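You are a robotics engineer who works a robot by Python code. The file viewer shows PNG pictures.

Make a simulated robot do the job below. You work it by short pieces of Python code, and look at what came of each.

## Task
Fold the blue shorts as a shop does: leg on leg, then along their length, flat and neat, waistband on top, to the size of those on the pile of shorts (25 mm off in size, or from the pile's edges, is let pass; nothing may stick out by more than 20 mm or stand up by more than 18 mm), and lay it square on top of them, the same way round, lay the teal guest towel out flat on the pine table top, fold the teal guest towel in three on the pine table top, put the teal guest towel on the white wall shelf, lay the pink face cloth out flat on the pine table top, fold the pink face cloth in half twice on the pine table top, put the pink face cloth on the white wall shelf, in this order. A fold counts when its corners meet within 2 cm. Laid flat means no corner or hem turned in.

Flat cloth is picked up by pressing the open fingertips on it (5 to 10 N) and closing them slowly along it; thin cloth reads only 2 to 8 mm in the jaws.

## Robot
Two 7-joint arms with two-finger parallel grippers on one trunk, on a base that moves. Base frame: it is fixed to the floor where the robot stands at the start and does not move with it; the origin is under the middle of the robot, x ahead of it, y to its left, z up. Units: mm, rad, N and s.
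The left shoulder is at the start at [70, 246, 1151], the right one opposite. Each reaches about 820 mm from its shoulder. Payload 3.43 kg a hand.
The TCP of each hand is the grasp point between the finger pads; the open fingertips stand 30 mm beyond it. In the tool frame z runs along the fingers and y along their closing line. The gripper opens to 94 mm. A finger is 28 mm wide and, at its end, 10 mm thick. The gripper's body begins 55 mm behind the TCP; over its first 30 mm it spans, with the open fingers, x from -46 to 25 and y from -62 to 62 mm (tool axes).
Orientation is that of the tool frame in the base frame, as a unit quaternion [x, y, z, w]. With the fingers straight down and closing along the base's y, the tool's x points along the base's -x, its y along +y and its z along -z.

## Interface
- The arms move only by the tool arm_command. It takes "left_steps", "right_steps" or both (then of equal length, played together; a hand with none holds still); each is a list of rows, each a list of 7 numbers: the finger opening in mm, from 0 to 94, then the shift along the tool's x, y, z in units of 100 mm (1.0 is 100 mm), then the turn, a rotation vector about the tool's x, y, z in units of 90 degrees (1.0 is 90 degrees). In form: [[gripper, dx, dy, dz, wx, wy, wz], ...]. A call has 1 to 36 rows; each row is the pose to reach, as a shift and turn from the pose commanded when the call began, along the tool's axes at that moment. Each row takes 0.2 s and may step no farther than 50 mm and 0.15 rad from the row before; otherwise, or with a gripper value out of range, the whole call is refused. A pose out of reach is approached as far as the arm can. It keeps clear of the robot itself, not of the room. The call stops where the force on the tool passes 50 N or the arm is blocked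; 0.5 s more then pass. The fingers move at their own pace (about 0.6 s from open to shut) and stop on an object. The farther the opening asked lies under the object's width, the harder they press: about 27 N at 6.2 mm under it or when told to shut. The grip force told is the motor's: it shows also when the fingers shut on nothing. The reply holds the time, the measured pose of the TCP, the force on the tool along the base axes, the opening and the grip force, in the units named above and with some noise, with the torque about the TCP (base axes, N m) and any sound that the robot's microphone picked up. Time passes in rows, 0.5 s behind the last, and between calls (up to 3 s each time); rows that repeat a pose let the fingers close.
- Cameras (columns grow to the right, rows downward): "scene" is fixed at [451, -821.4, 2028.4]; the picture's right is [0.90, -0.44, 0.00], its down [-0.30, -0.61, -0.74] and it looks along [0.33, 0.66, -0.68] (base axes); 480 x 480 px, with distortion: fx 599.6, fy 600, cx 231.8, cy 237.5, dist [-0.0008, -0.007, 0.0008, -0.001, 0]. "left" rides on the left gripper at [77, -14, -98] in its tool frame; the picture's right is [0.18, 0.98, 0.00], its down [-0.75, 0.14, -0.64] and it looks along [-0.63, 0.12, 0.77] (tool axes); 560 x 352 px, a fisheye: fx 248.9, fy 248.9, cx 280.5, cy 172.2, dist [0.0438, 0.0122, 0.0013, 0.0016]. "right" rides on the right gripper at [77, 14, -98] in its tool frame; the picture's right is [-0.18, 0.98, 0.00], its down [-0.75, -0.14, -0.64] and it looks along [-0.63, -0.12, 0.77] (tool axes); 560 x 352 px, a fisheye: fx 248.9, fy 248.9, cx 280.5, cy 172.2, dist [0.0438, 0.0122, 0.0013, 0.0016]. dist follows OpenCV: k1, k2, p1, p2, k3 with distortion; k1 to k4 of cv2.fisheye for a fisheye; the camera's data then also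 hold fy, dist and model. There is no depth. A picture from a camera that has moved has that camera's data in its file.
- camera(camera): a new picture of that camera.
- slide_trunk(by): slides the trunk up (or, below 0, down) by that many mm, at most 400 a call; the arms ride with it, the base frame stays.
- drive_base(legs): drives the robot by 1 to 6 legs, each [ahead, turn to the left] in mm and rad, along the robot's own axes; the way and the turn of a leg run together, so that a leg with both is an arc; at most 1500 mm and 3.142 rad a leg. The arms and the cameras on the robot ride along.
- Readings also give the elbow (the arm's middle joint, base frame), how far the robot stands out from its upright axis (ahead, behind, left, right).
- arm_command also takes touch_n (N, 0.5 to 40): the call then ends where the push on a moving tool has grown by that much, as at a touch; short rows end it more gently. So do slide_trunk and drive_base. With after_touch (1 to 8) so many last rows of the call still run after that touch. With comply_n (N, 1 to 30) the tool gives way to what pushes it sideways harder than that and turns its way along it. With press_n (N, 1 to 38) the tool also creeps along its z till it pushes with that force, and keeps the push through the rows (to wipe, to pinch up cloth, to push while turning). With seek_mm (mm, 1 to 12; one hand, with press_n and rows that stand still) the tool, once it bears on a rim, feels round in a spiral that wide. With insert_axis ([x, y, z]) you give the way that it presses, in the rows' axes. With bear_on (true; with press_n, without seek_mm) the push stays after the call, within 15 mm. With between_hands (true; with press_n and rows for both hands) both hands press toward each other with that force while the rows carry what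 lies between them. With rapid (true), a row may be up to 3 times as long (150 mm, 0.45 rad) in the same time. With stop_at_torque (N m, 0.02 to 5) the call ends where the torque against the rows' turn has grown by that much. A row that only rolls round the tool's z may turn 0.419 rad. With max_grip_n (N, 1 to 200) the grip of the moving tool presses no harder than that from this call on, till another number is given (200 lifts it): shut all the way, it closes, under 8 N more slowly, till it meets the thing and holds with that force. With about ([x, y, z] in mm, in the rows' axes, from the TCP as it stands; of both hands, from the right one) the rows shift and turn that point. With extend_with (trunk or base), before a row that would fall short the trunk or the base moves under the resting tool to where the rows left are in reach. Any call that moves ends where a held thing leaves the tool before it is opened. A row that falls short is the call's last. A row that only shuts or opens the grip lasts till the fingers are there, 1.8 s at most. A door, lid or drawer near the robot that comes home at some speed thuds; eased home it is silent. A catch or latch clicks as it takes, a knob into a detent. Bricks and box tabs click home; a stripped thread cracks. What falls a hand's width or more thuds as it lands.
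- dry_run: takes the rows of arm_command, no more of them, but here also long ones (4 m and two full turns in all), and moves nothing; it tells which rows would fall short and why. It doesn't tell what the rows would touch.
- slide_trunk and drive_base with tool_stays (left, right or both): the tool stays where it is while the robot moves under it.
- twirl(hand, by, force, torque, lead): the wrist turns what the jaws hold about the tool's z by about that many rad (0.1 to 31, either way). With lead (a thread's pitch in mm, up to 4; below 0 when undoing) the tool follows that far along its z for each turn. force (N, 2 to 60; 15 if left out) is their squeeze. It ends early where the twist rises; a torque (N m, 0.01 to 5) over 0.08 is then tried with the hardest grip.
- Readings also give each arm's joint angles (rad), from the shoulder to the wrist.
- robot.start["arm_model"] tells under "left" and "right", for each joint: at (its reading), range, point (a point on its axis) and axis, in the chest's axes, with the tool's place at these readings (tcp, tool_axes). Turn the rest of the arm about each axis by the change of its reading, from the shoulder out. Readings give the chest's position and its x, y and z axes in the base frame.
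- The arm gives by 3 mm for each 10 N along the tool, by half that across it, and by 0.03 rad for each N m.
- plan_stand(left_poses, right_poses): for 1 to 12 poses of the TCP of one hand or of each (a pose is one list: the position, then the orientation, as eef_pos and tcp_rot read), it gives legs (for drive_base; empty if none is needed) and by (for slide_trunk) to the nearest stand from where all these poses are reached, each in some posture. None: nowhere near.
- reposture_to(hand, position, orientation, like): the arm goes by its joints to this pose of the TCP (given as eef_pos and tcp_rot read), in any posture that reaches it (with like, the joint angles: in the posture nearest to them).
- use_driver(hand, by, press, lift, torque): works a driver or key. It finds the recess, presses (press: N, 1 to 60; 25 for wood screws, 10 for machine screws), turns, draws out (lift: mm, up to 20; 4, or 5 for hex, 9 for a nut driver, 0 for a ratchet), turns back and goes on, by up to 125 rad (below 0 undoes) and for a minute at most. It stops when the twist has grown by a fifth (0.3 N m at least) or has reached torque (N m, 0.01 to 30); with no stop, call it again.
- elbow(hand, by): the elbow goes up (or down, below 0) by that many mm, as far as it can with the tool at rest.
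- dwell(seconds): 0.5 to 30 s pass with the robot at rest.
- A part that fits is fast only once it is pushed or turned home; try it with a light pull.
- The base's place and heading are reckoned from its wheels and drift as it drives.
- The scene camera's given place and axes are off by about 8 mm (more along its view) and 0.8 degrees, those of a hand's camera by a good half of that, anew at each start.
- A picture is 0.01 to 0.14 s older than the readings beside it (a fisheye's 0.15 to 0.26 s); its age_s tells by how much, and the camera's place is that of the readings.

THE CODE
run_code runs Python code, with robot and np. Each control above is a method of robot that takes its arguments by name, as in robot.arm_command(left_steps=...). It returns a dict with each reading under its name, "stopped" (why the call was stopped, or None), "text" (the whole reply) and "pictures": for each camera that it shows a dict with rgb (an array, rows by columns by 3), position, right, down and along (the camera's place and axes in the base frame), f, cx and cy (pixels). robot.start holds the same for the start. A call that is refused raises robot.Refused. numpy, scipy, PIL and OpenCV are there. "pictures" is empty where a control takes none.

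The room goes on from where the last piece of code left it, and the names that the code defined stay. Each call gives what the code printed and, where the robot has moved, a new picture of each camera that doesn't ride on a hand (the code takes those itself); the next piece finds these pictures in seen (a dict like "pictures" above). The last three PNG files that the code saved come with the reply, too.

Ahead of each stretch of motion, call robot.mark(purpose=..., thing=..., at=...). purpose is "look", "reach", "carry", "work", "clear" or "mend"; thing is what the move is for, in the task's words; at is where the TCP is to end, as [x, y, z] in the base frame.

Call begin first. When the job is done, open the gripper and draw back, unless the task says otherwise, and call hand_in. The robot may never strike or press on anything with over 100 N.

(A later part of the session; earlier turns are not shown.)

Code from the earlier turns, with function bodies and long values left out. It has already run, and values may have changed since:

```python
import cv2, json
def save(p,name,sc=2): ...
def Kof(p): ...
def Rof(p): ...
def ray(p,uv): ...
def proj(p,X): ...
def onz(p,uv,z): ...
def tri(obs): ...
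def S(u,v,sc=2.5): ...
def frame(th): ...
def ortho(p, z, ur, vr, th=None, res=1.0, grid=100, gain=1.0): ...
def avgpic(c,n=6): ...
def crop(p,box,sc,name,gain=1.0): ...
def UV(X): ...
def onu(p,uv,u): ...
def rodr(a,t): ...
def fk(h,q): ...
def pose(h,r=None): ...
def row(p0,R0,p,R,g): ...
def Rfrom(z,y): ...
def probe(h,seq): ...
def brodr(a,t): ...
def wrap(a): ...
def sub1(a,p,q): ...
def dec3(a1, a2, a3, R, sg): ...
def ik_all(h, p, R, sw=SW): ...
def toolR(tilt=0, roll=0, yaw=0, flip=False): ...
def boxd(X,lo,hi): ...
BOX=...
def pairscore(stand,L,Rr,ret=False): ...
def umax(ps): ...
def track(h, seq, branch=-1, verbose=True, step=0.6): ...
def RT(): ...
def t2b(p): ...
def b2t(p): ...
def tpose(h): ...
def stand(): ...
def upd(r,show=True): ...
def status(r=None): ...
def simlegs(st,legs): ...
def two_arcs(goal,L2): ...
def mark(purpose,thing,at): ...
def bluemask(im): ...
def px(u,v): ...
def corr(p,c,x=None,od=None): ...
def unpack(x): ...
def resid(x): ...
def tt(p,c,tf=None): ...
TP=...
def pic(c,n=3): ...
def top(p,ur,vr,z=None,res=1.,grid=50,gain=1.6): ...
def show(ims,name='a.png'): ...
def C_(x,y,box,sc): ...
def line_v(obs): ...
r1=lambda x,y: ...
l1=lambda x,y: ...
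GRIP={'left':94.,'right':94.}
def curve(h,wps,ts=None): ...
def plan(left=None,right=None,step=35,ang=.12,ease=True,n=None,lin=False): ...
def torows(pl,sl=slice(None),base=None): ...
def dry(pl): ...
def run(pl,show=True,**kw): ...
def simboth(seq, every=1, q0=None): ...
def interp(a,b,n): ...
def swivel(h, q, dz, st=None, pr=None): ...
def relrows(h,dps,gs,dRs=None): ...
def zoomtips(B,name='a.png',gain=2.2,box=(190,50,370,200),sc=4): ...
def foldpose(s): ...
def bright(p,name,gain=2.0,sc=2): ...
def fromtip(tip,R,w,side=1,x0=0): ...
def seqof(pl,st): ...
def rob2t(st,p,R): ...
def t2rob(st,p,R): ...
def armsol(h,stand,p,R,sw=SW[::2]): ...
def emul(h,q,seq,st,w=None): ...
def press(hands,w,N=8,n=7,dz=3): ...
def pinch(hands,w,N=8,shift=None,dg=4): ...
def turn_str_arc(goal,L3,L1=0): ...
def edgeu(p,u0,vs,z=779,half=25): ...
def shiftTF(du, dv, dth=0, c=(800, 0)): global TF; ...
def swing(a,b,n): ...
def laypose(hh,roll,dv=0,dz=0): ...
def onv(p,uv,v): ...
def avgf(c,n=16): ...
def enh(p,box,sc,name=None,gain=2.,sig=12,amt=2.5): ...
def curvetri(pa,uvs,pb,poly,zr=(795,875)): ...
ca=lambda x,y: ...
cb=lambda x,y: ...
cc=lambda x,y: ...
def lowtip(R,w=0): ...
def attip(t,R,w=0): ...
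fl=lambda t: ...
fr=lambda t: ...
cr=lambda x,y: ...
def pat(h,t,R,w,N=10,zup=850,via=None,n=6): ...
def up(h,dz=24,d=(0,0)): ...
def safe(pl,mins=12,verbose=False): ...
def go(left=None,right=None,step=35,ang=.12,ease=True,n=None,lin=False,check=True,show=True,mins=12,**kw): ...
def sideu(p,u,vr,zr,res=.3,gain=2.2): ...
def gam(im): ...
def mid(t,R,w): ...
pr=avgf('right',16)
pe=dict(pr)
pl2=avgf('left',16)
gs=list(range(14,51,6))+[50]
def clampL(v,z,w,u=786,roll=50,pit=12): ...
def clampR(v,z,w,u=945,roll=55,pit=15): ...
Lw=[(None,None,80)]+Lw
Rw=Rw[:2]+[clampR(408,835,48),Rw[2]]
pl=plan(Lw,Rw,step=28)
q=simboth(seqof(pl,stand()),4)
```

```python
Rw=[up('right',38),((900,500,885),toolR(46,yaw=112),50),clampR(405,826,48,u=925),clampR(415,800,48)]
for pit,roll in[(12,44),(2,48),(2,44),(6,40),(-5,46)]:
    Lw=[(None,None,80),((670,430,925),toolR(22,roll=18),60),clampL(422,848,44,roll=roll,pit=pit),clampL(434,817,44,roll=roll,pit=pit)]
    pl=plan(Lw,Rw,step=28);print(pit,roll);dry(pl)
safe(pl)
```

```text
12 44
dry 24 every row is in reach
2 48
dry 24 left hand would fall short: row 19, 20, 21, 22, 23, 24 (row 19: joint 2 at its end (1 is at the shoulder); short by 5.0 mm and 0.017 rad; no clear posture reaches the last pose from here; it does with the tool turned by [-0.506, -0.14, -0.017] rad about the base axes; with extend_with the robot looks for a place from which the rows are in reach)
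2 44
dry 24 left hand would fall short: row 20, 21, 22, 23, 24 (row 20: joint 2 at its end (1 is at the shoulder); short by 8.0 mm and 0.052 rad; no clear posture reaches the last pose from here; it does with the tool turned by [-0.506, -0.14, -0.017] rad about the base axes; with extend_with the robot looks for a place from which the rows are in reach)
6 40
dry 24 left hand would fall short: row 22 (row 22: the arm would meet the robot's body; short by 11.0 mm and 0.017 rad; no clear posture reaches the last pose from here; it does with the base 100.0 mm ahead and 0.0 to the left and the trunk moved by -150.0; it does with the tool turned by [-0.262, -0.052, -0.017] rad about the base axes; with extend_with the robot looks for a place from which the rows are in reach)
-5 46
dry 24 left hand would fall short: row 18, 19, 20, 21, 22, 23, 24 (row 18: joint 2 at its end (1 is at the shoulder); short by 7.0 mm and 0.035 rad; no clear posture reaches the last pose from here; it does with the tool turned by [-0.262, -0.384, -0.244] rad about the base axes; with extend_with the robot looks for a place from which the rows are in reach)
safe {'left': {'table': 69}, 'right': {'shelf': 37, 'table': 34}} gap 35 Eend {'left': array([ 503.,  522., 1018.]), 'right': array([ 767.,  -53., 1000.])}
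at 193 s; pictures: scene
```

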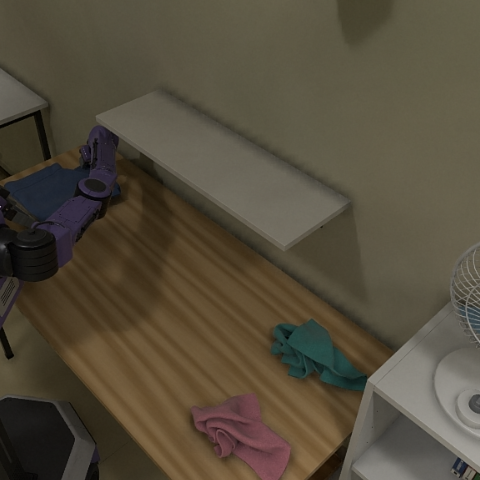

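```python
cL=lambda v,z,w:clampL(v,z,w,roll=47,pit=18)
Lw=[(None,None,80),((670,430,925),toolR(26,roll=18),60),cL(424,846,44),cL(433,813,44)]
mark('mend','blue shorts',cL(474,820,44)[0])
go(Lw,Rw,step=28,mins=8)
B={c:pic(c,6) for c in('left','right')};bright(B['left'],'l.png');bright(B['right'],'r.png')
```

```text
safe {'left': {'table': 58}, 'right': {'shelf': 37, 'table': 34}} gap 50 Eend {'left': array([ 508.,  537., 1072.]), 'right': array([ 767.,  -53., 1000.])}
dry 24 every row is in reach
extra {"left joints allow a turn about the tool's z of": [4.538, -1.396], "right joints allow a turn about the tool's z of": [4.538, -1.571]}
L [777.9 427.8 848.7] z [0.31, 0.69, -0.65] y [-0.01, 0.68, 0.73] F [ 0.4 -2.5 -0.7] w 44.2 g 0.1 elb [ 510.  539. 1073.] q [ 1.6 -0.4  1.2  1.3 -1.4 -2.2  1.6]
R [937.8 405.  834.9] z [0.26, 0.79, -0.55] y [0.0, -0.57, -0.82] F [ 0.2 -2.1 -0.8] w 47.0 g 0.1 elb [ 772.  -54. 1004.] q [ 0.8  1.2  2.1  1.9 -1.8 -0.5 -1.5]
stand [ 320.6  240.1   38.2 1081.5] t 197.8
at 198 s; pictures: scene, l.png, r.png
```

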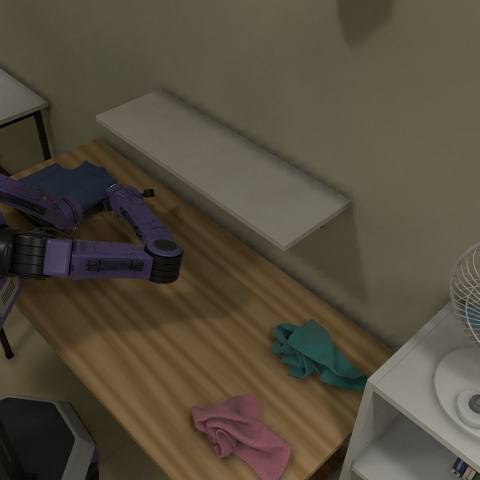

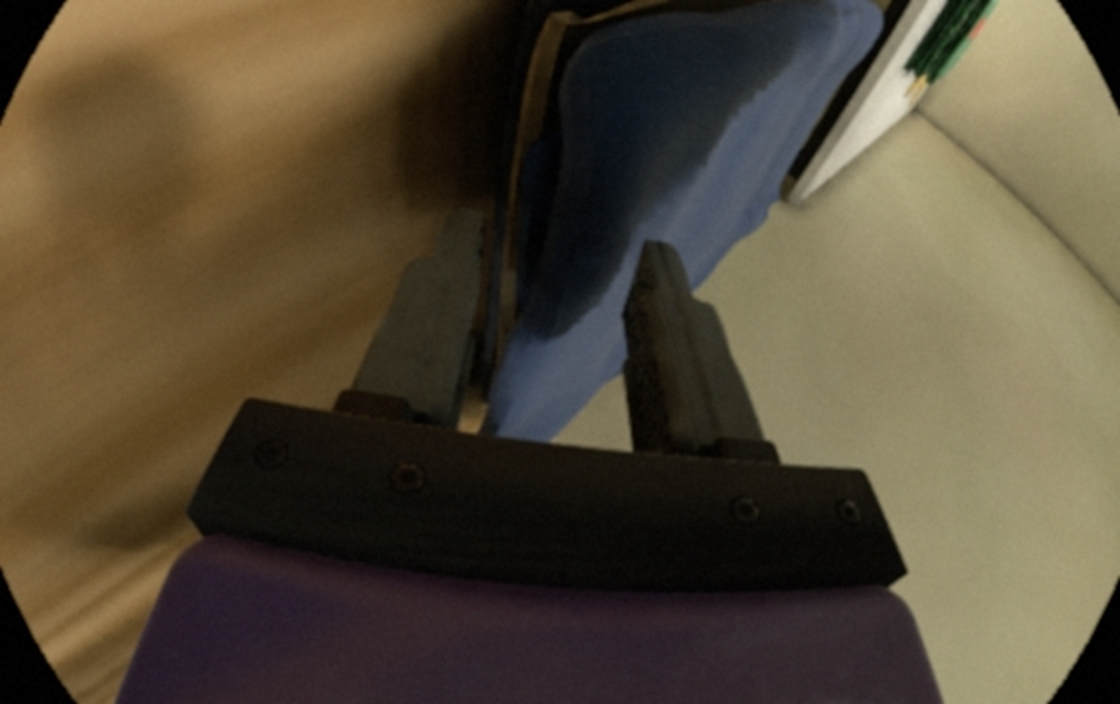

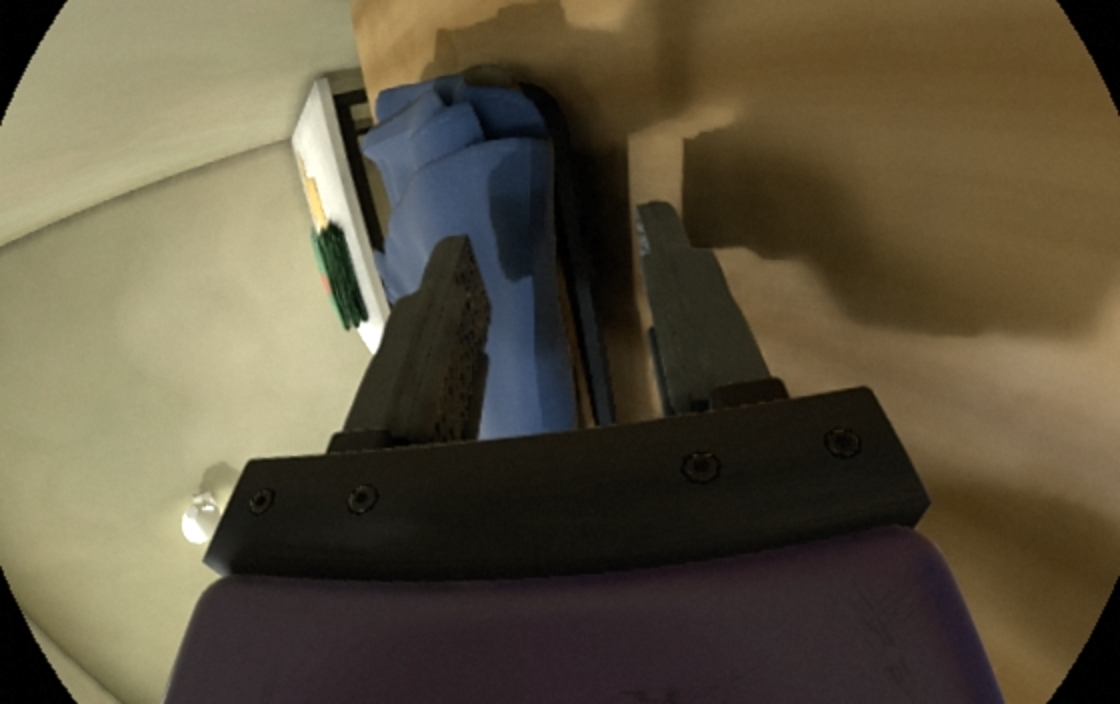

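```python
go([cL(449,813,44),cL(456,819,44),cL(464,821,44),cL(476,821,44)],[clampR(446,801,48),clampR(454,810,48),clampR(460,819,48),clampR(469,821,48)],step=7,mins=8)
B={c:pic(c,6) for c in('left','right')};show([enh(B[c],(170,0,400,220),3.2,amt=.8,gain=2.6) for c in B])
```

```text
safe {'left': {'table': 58}, 'right': {'table': 32}} gap 63 Eend {'left': array([ 499.,  571., 1080.]), 'right': array([784., -10., 985.])}
dry 12 every row is in reach
extra {"left joints allow a turn about the tool's z of": [4.538, -1.396], "right joints allow a turn about the tool's z of": [4.538, -1.745]}
L [777.1 468.5 857.1] z [0.3, 0.7, -0.65] y [-0.0, 0.68, 0.73] F [ 0.3 -5.   0.4] w 44.2 g 0.2 elb [ 501.  572. 1080.] q [ 1.6 -0.2  1.3  1.4 -1.5 -2.1  1.6]
R [936.9 458.5 857. ] z [0.26, 0.79, -0.56] y [0.0, -0.58, -0.82] F [ 1.1 -2.4 -1. ] w 47.0 g 0.0 elb [786. -10. 985.] q [ 0.9  1.1  2.1  1.8 -1.9 -0.6 -1.4]
stand [ 320.6  240.1   38.2 1081.9] t 200.6
at 201 s; pictures: scene, a.png
```

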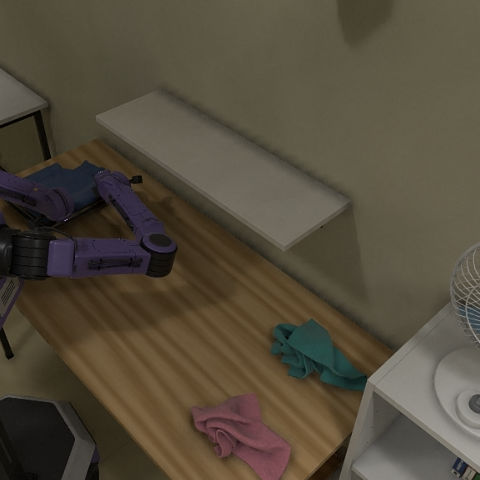

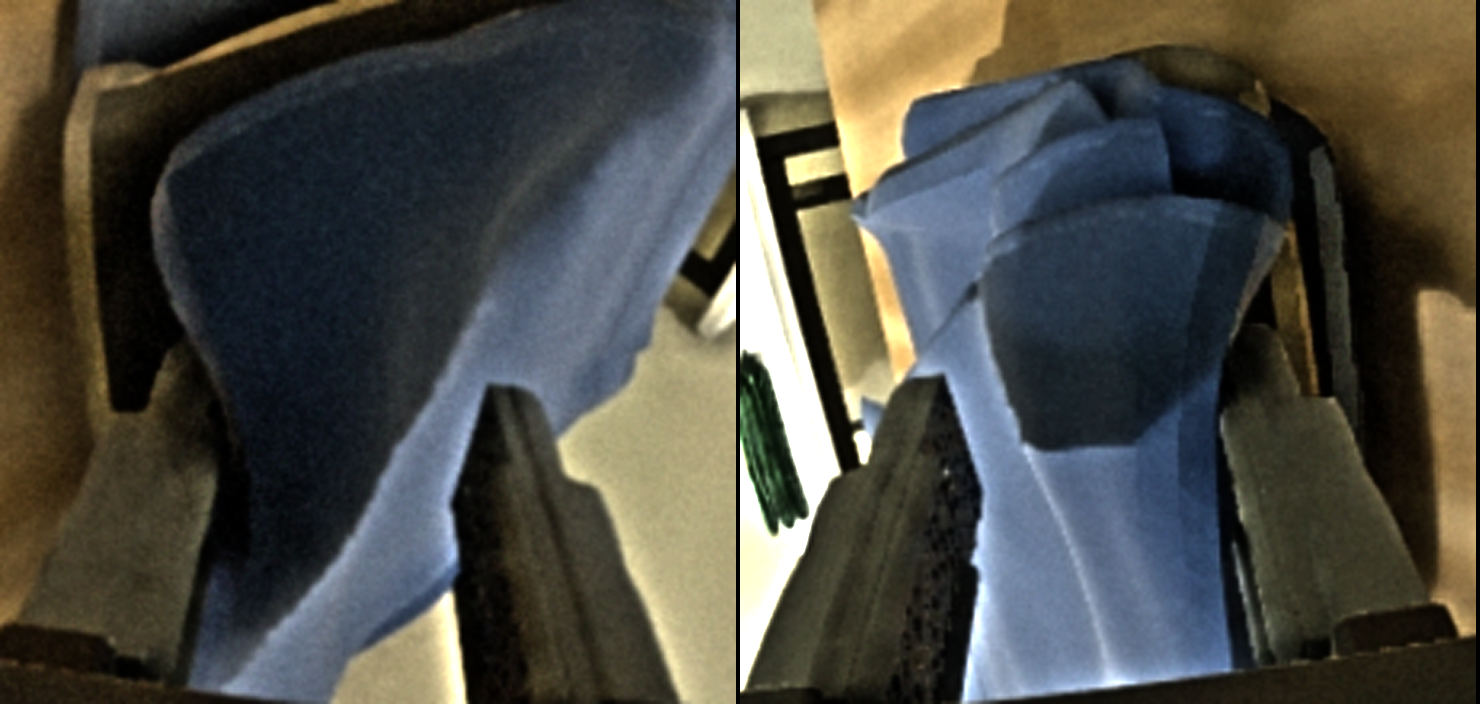

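```python
def closeonto(hs,wend=12,n=7):
    kw={}
    for h,side in hs.items():
        p,R=tpose(h);w=GRIP[h];gs=list(np.linspace(w,0,n+1)[1:])+[0,0]
        kw[h+'_steps']=relrows(h,[R.apply([0,side*(w-max(g,wend))/2,0]) for g in gs],gs);GRIP[h]=0
    return upd(robot.arm_command(**kw))
closeonto({'left':-1,'right':1})
B={c:pic(c,6) for c in('left','right')};show([enh(B[c],(170,0,400,220),3.2,amt=.8,gain=2.6) for c in B])
```

```text
STOPPED: stopped in row 5 (left hand): the held thing left the tool; the commanded pose is now the measured one
extra {"left joints allow a turn about the tool's z of": [4.538, -1.396], "right joints allow a turn about the tool's z of": [4.538, -2.793], 'stopped in row 5 (left hand)': 'the held thing left the tool; the commanded pose is now the measured one'}
L [777.2 460.2 846. ] z [0.31, 0.7, -0.64] y [-0.0, 0.68, 0.74] F [ 0.4 -1.5  2.1] w 11.9 g 9.1 elb [ 504.  563. 1076.] q [ 1.6 -0.3  1.2  1.3 -1.5 -2.1  1.6]
R [937.2 449.3 842.9] z [0.26, 0.79, -0.55] y [0.0, -0.57, -0.82] F [ 0.5 -1.6 -0.4] w 15.3 g 6.7 elb [784. -18. 986.] q [ 0.8  1.1  2.1  1.8 -1.9 -0.6 -1.4]
stand [ 320.6  240.1   38.2 1081.8] t 202.6
at 203 s; pictures: scene, a.png
```

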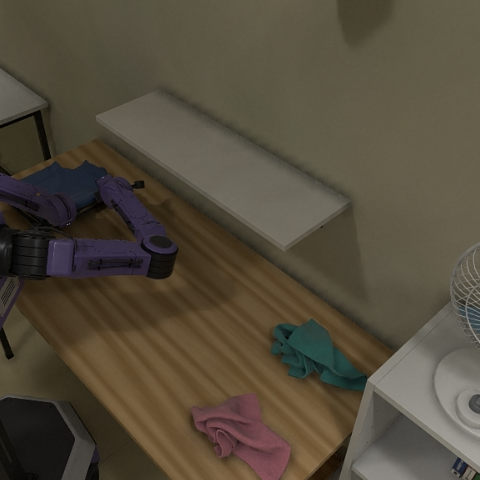

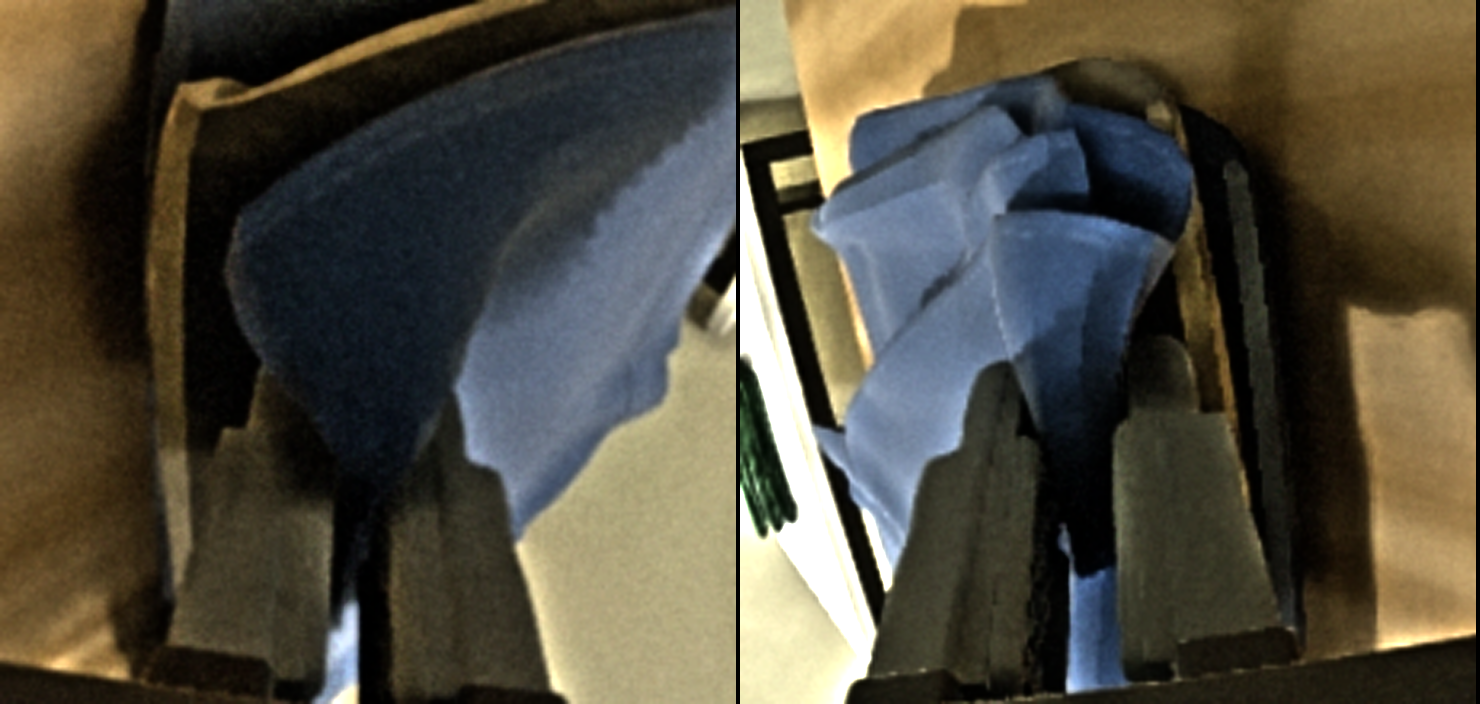

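```python
upd(robot.arm_command(left_steps=relrows('left',[(0,1,2)]*3,[0]*3),right_steps=relrows('right',[(0,1,2)]*3,[0]*3)))
B={c:pic(c,6) for c in('left','right')};show([enh(B[c],(170,0,400,220),3.2,amt=.8,gain=2.6) for c in B])
def tipc(h): p,R=tpose(h);return p+R.apply([0,0,30])
print(tipc('left'),tipc('right'))
def lay2(h,v,roll=52,du=0):
    out=[]
    for u,v0,fl,pit in((786,482,False,18),(945,490,True,25)):
        R=toolR(pit,roll=roll,yaw=2,flip=fl);out.append((np.array([u+du-v*.06,v0+v,824+h])-R.apply([0,0,30]),R))
    return out
path=[(40,10),(100,60),(170,140),(235,210),(275,262),(245,282),(190,228),(150,178),(100,120),(50,62),(15,22),(2,0)]
simboth([(stand(),*lay2(*p)) for p in path])
```

```text
extra {'left_mean force': [0.86, -1.21, 0.24], 'right_mean force': [1.2, -1.94, -0.49], "left joints allow a turn about the tool's z of": [4.538, -1.396], "right joints allow a turn about the tool's z of": [4.538, -2.793]}
L [776.8 460.6 847.8] z [0.31, 0.7, -0.64] y [-0.0, 0.68, 0.74] F [ 0.6 -1.9 -0.2] w 10.2 g 27.4 elb [ 504.  564. 1077.] q [ 1.6 -0.3  1.2  1.3 -1.5 -2.1  1.6]
R [937.2 450.1 845. ] z [0.26, 0.79, -0.55] y [0.0, -0.57, -0.82] F [ 0.6 -2.1 -0.6] w 12.2 g 26.1 elb [784. -18. 986.] q [ 0.8  1.1  2.1  1.8 -1.9 -0.6 -1.4]
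stand [ 320.6  240.1   38.2 1081.8] t 203.2
[786.2 481.7 828.6] [945.  473.9 828.4]
0 gap 28 | l shelf 189 mg 0.11 err 0 E [ 503.  557. 1095.] | r shelf 98 mg 0.46 err 0 E [787.  11. 977.]
1 gap 27 | l shelf 164 mg 0.28 err 0 E [ 483.  600. 1129.] | r shelf 52 mg 0.45 err 0 E [801.  64. 986.]
2 gap 28 | l shelf 167 mg 0.50 err 0 E [ 445.  651. 1154.] | r shelf 38 mg 0.46 err 0 E [ 803.  153. 1014.]
3 gap 27 | l shelf 203 mg 0.65 err 0 E [ 414.  679. 1168.] | r shelf 59 mg 0.45 err 0 E [ 780.  233. 1061.]
4 gap 25 | l shelf 244 mg 0.72 err 0 E [ 397.  692. 1173.] | r shelf 98 mg 0.37 err 0 E [ 733.  294. 1110.]
5 gap 22 | l shelf 249 mg 0.76 err 0 E [ 391.  703. 1157.] | r shelf 112 mg 0.28 err 0 E [ 713.  313. 1108.]
6 gap 28 | l shelf 208 mg 0.69 err 0 E [ 409.  692. 1143.] | r shelf 68 mg 0.50 err 0 E [ 773.  242. 1046.]
7 gap 27 | l shelf 182 mg 0.59 err 0 E [ 432.  673. 1133.] | r shelf 58 mg 0.51 err 0 E [ 793.  187. 1014.]
8 gap 28 | l shelf 172 mg 0.44 err 0 E [ 460.  642. 1116.] | r shelf 63 mg 0.51 err 0 E [801. 123. 987.]
9 gap 27 | l shelf 186 mg 0.27 err 0 E [ 486.  601. 1092.] | r shelf 91 mg 0.51 err 0 E [796.  62. 972.]
10 gap 28 | l shelf 203 mg 0.14 err 0 E [ 500.  566. 1070.] | r shelf 121 mg 0.51 err 0 E [787.  23. 969.]
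11 gap 28 | l shelf 210 mg 0.07 err 0 E [ 505.  546. 1061.] | r shelf 132 mg 0.51 err 0 E [782.   3. 971.]
at 203 s; pictures: scene, a.png
```

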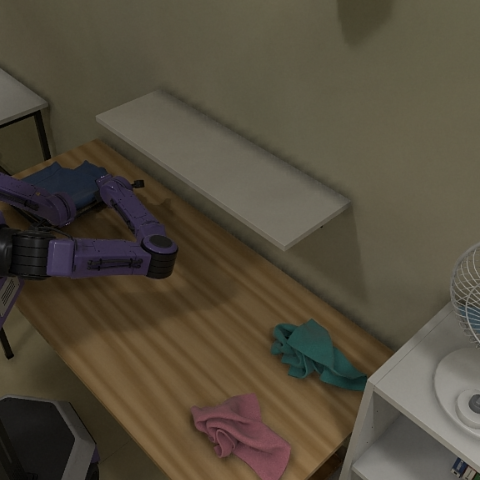

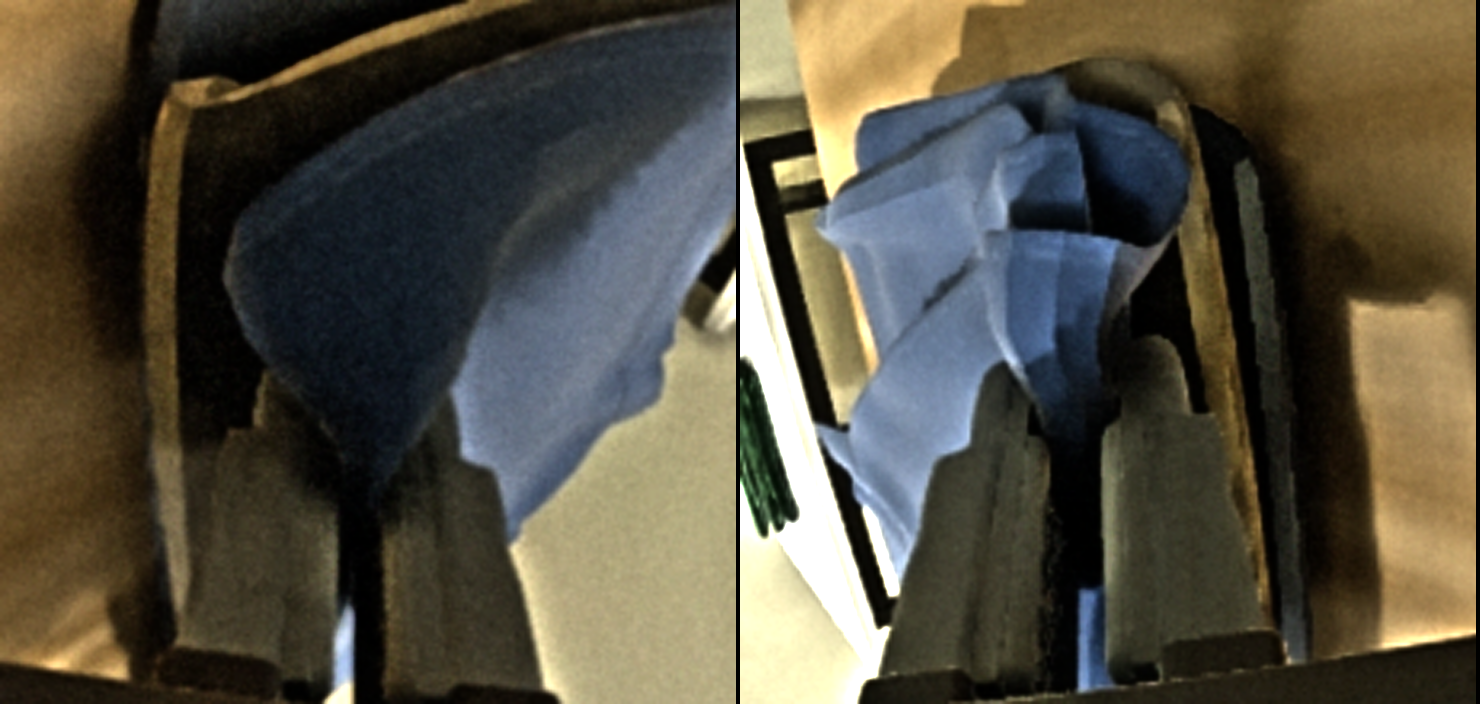

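```python
def intool(h,p,uv,x=14):
    pt,R=tpose(h);o=R.inv().apply(p['position']-pt);d=R.inv().apply(ray(p,[uv])[0]);return o+d*(x-o[0])/d[0]
print(intool('left',B['left'],(284,156)),intool('right',B['right'],(270,137.5)),intool('right',B['right'],(283,105)))
def lay2(h,v,roll=52,du=0):
    out=[]
    for u,v0,fl,pit in((786,486,False,18),(945,492,True,23)):
        R=toolR(pit,roll=roll,yaw=2,flip=fl);out.append((np.array([u+du-v*.06,v0+v,824+h])-R.apply([0,0,30]),R))
    return out
W=[lay2(*p) for p in[(45,0,50),(105,50,46),(170,125,44),(230,200,46),(262,258,50),(252,278,52)]]
mark('mend','blue shorts',W[-1][0][0])
go([w[0] for w in W],[w[1] for w in W],step=26,mins=8)
B={c:pic(c,4) for c in('left','right')};bright(B['left'],'l.png');bright(B['right'],'r.png')
sp=pic('scene',3);crop(sp,(0,50,150,250),5,'b.png',2.2)
```

```text
[14.  -1.3 -8.8] [14.  -1.3  4.6] [14.   5.5 39.4]
safe {'left': {'table': 60}, 'right': {'shelf': 23, 'table': 46}} gap 28 Eend {'left': array([ 392.,  702., 1155.]), 'right': array([ 712.,  312., 1116.])}
dry 19 every row is in reach
extra {"left joints allow a turn about the tool's z of": [2.793, -2.094], "right joints allow a turn about the tool's z of": [4.363, -1.571]}
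L [ 761.8  742.2 1092.8] z [0.28, 0.76, -0.59] y [-0.02, 0.62, 0.79] F [ 0.9 -2.5 -2.9] w 10.1 g 26.9 elb [ 393.  703. 1158.] q [ 1.8  0.4  1.6  1.4 -1.6 -2.1  0.9]
R [ 917.5  747.7 1093.3] z [0.36, 0.74, -0.57] y [0.02, -0.62, -0.79] F [ 0.5 -2.8 -1.6] w 10.4 g 25.8 elb [ 724.  308. 1113.] q [ 1.6 -0.1  2.1  0.6 -1.8 -1.1 -1.4]
stand [ 320.6  240.1   38.2 1082.1] t 208.3
at 209 s; pictures: scene, l.png, r.png, b.png
```

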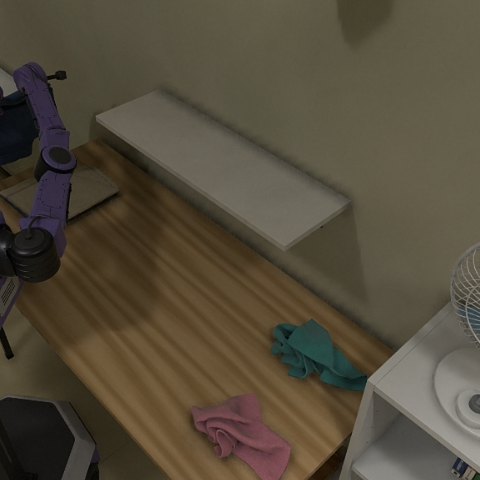

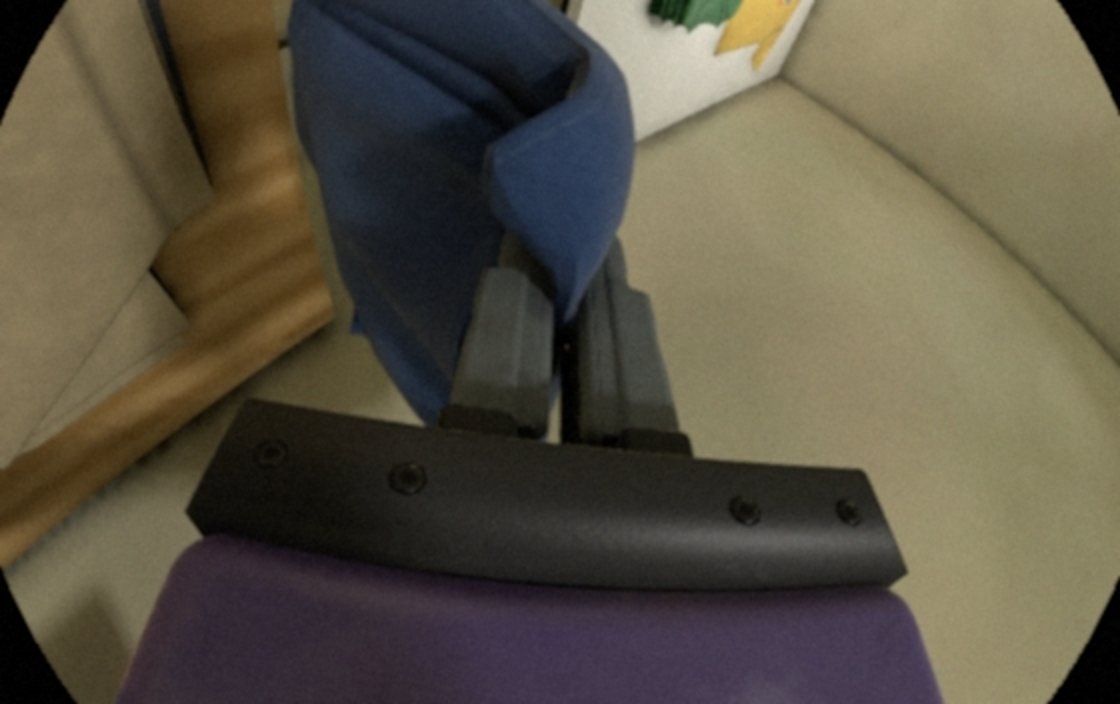

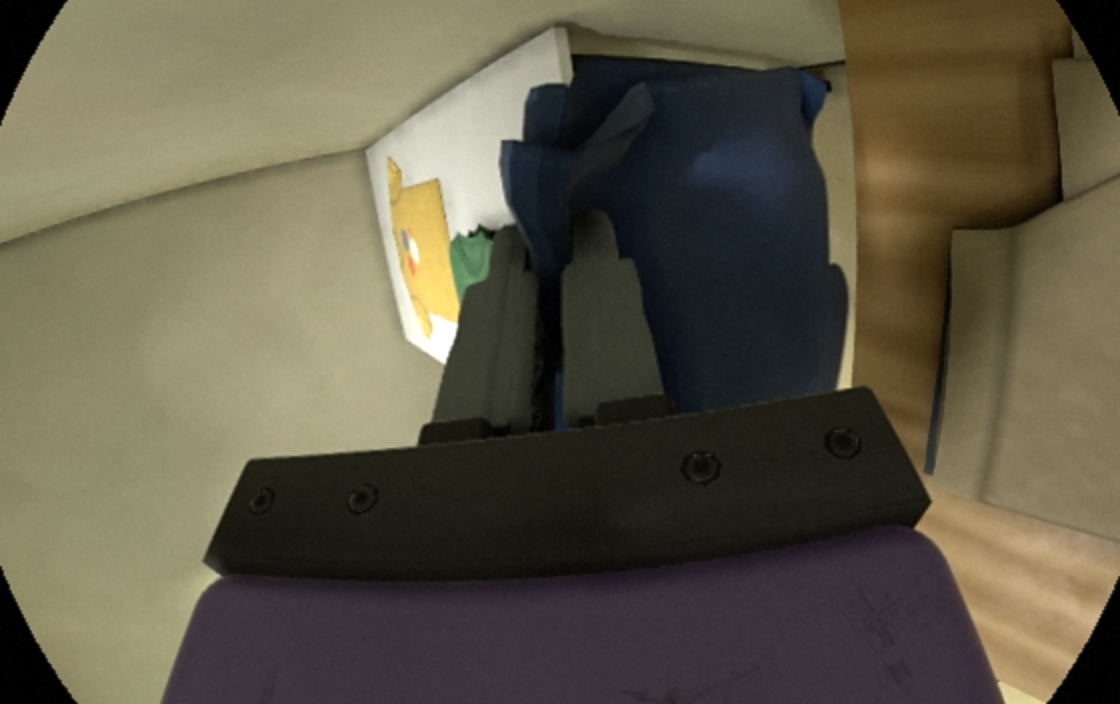

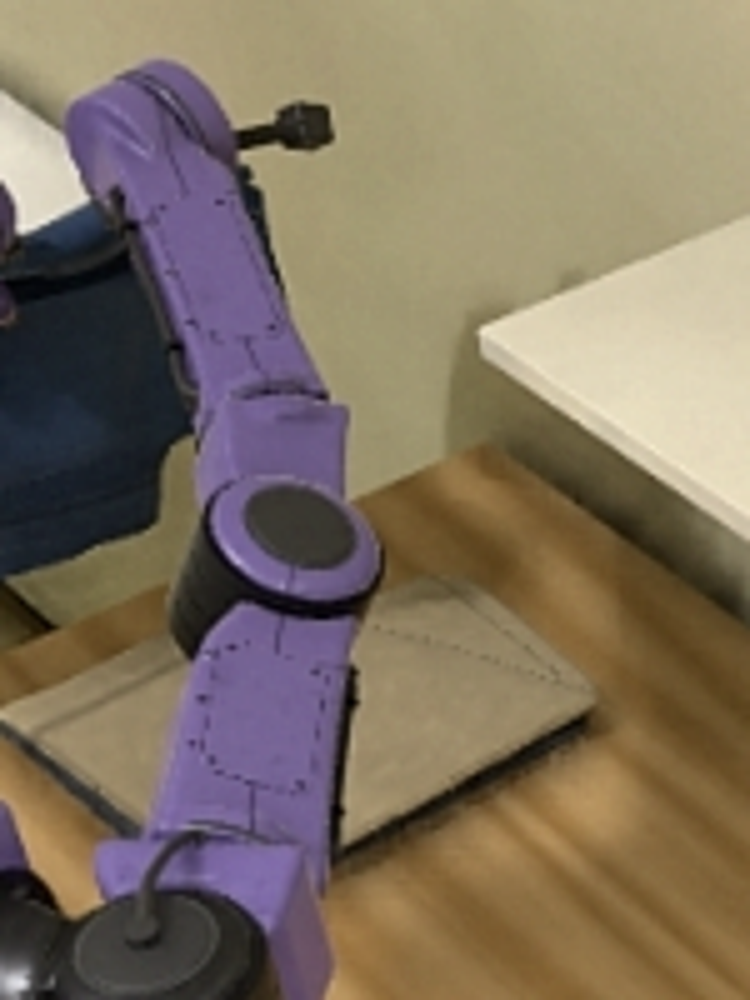

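```python
print(stand(), tpose('left')[0], tpose('right')[0], GRIP)
```

```text
(np.float64(320.60286788005874), np.float64(240.13183176500823), np.float64(38.16601096451069), 1082.1) [ 761.8  742.2 1092.8] [ 917.5  747.7 1093.3] {'left': 0.0, 'right': 0.0}
at 209 s; pictures: none, as the robot has not moved
```

```python
s=pic('scene');l=pic('left');r_=pic('right')
show([cv2.resize(bright(s['rgb']) if False else s['rgb'],None,fx=2,fy=2,interpolation=cv2.INTER_CUBIC)],'a.png')
show([cv2.resize(np.clip(l['rgb']*1.6,0,255).astype(np.uint8),None,fx=1.5,fy=1.5),cv2.resize(np.clip(r_['rgb']*1.6,0,255).astype(np.uint8),None,fx=1.5,fy=1.5)],'b.png')
print(BOX)
```

```text
[(array([ 926, -320, 1116]), array([1200,  405, 1136])), (array([ 1148, -2000,     0]), array([1300, 2000, 3000])), (array([ 500, -605,    0]), array([1150.,  815.,  775.])), (array([  840, -1400,     0]), array([1200, -625, 1160]))]
at 209 s; pictures: a.png, b.png
```

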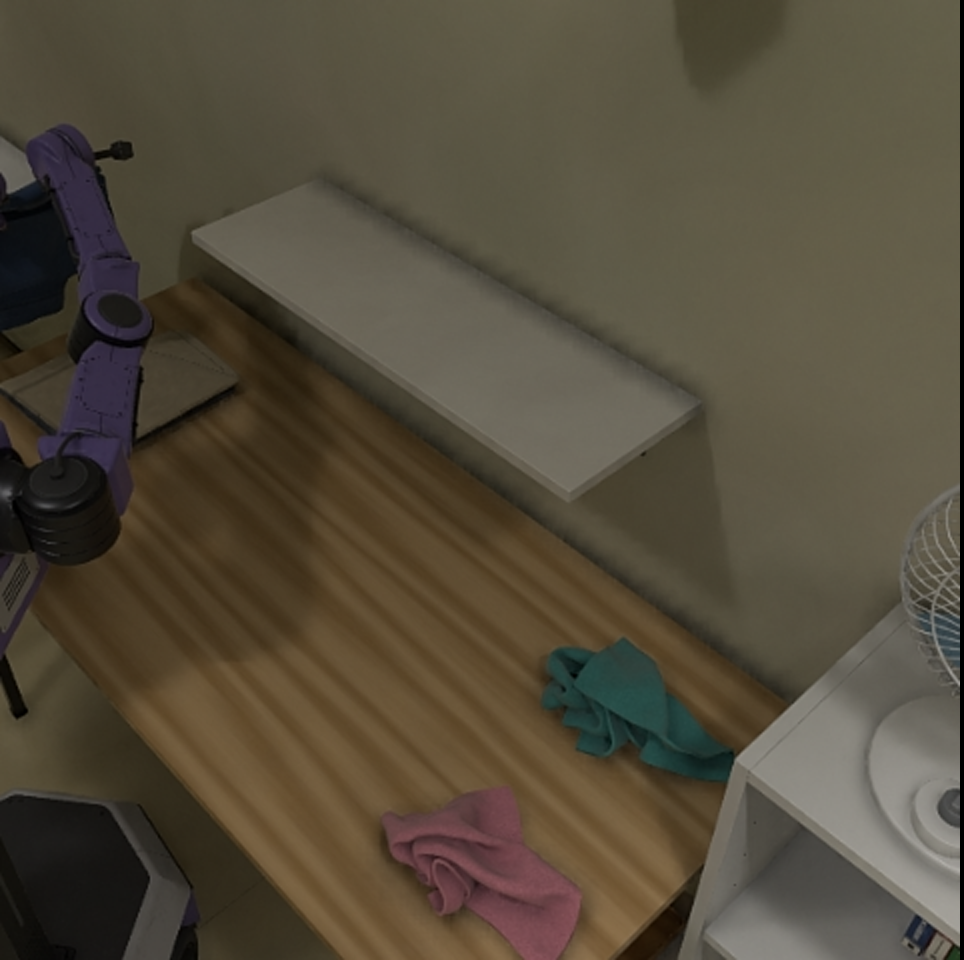

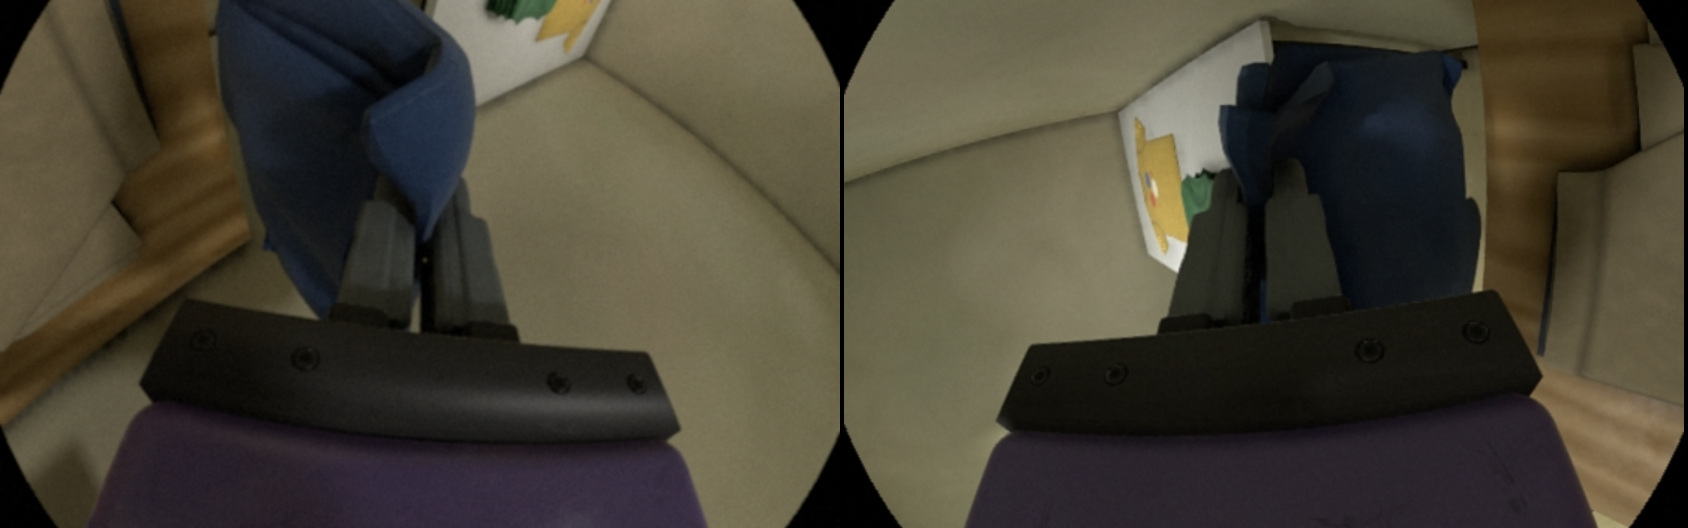

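```python
ws=[lay2(h,v) for h,v in[(190,238),(150,185),(100,122),(50,62),(18,24),(8,10)]]
mark('carry','blue shorts',ws[-1][0][0])
r=go([(w[0][0],w[0][1],0) for w in ws],[(w[1][0],w[1][1],0) for w in ws],step=17,mins=8)
s=pic('scene');l=pic('left');r_=pic('right')
show([top(s,(660,1080),(400,830),z=820,res=.6,gain=2.2)],'a.png')
show([cv2.resize(np.clip(l['rgb']*1.9,0,255).astype(np.uint8),None,fx=1.5,fy=1.5),cv2.resize(np.clip(r_['rgb']*1.9,0,255).astype(np.uint8),None,fx=1.5,fy=1.5)],'b.png')
show([top(l,(660,1080),(400,830),z=815,res=.6,gain=2.2),top(r_,(660,1080),(400,830),z=815,res=.6,gain=2.2)],'c.png')
```

```text
safe {'left': {'table': 53}, 'right': {'shelf': 49, 'table': 45}} gap 29 Eend {'left': array([ 502.,  560., 1062.]), 'right': array([790.,  13., 983.])}
dry 26 every row is in reach
extra {"left joints allow a turn about the tool's z of": [2.793, -1.396], "right joints allow a turn about the tool's z of": [4.363, -2.967]}
L [775.6 473.6 850.7] z [0.29, 0.76, -0.59] y [-0.02, 0.62, 0.79] F [ 0.2 -0.8 -1.2] w 10.1 g 26.4 elb [ 503.  564. 1061.] q [ 1.5 -0.3  1.3  1.3 -1.5 -2.3  1.6]
R [932.7 481.  848.3] z [0.36, 0.74, -0.56] y [0.03, -0.61, -0.79] F [ 0.1 -1.5 -1. ] w 10.2 g 25.3 elb [791.  13. 977.] q [ 0.9  1.   2.   1.8 -2.2 -0.7 -1.1]
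stand [ 320.6  240.1   38.2 1081.8] t 214.8
at 215 s; pictures: scene, a.png, b.png, c.png
```

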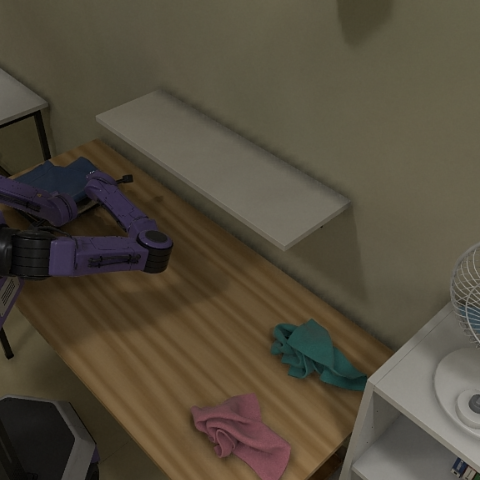

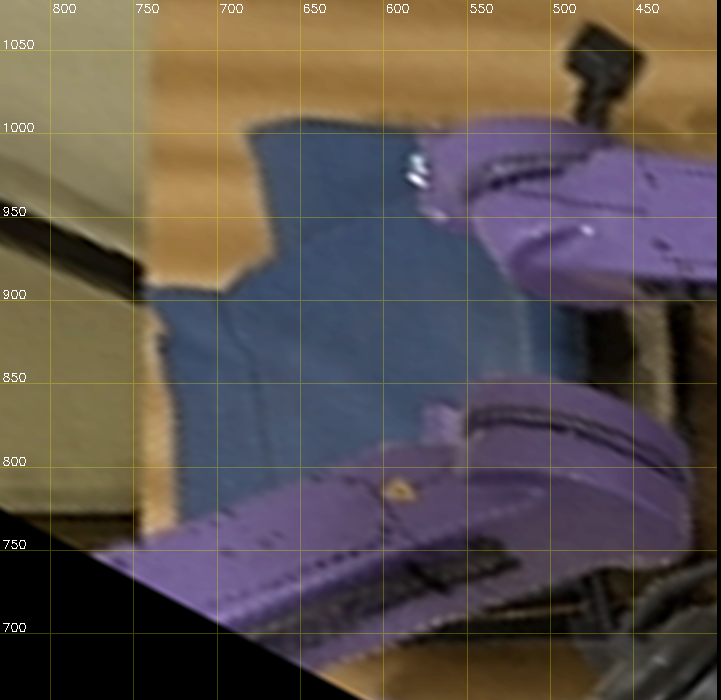

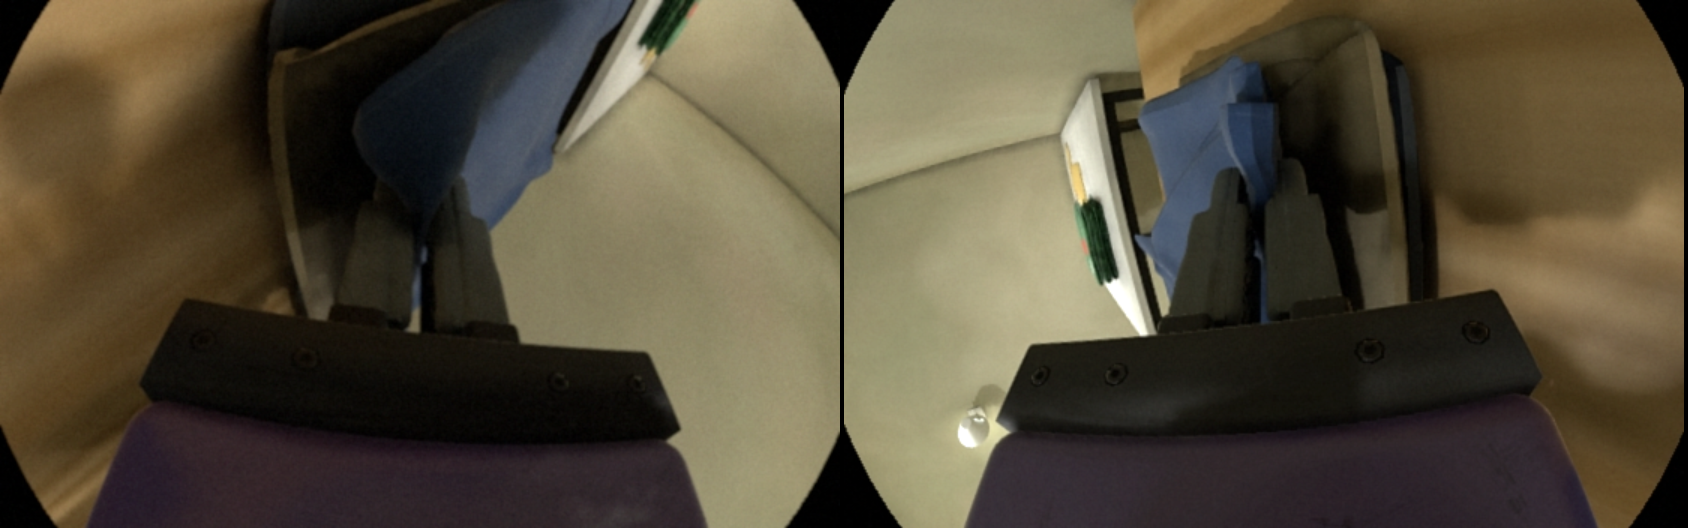

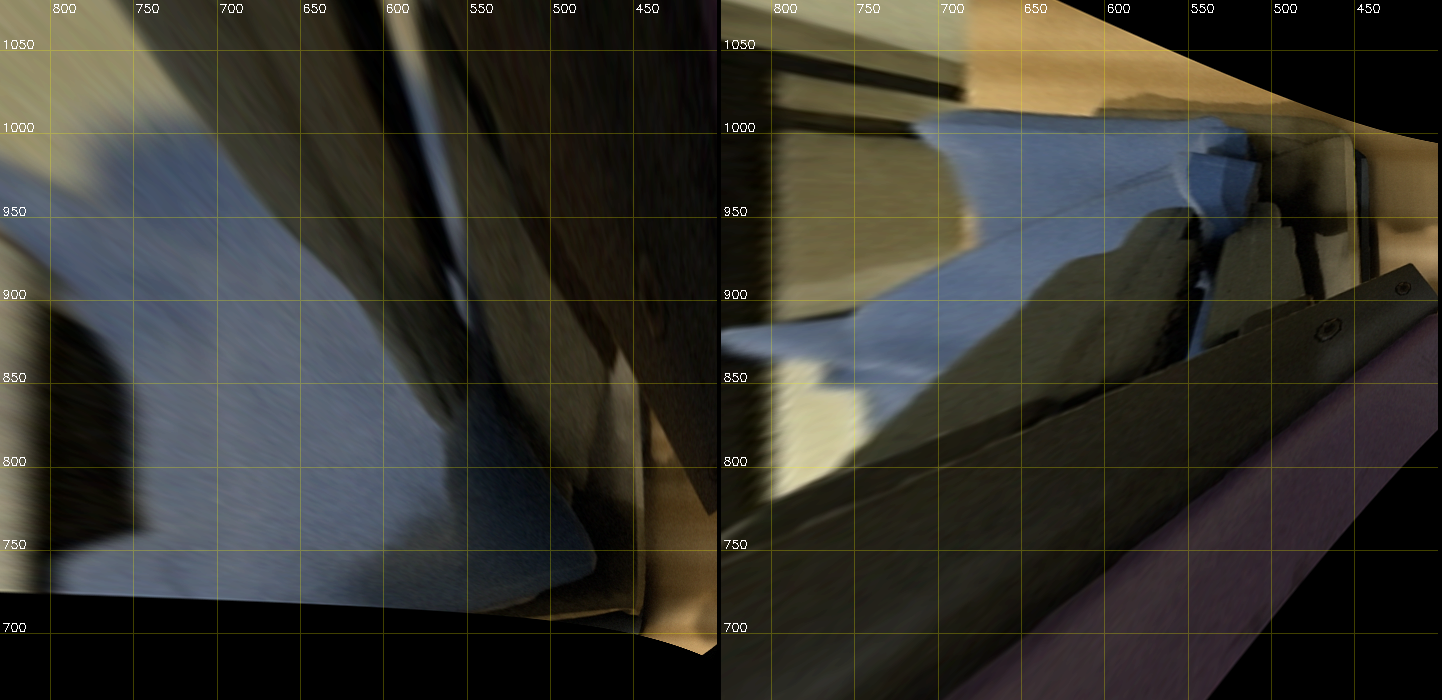

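```python
s=avgf('scene',6);l=avgf('left',4);r_=avgf('right',4)
print(l['position'],r_['position'])
def cr(p,box,sc=4,g=2.2):
    x0,y0,x1,y1=box
    return np.clip(cv2.resize(p['rgb'][y0:y1,x0:x1].astype(np.float32),None,fx=sc,fy=sc,interpolation=cv2.INTER_CUBIC)*g,0,255).astype(np.uint8)
show([cr(r_,(180,0,400,200),5)],'a.png')
show([cr(l,(170,0,430,200),5,2.6)],'b.png')
show([top(s,(660,1080),(560,830),z=818,res=.6,gain=2.2),top(TP['S'],(660,1080),(560,830),z=807,res=.6,gain=2.2)],'c.png')
```

```text
[672.  406.2 882.2] [968.2 378.4 909.7]
at 215 s; pictures: a.png, b.png, c.png
```

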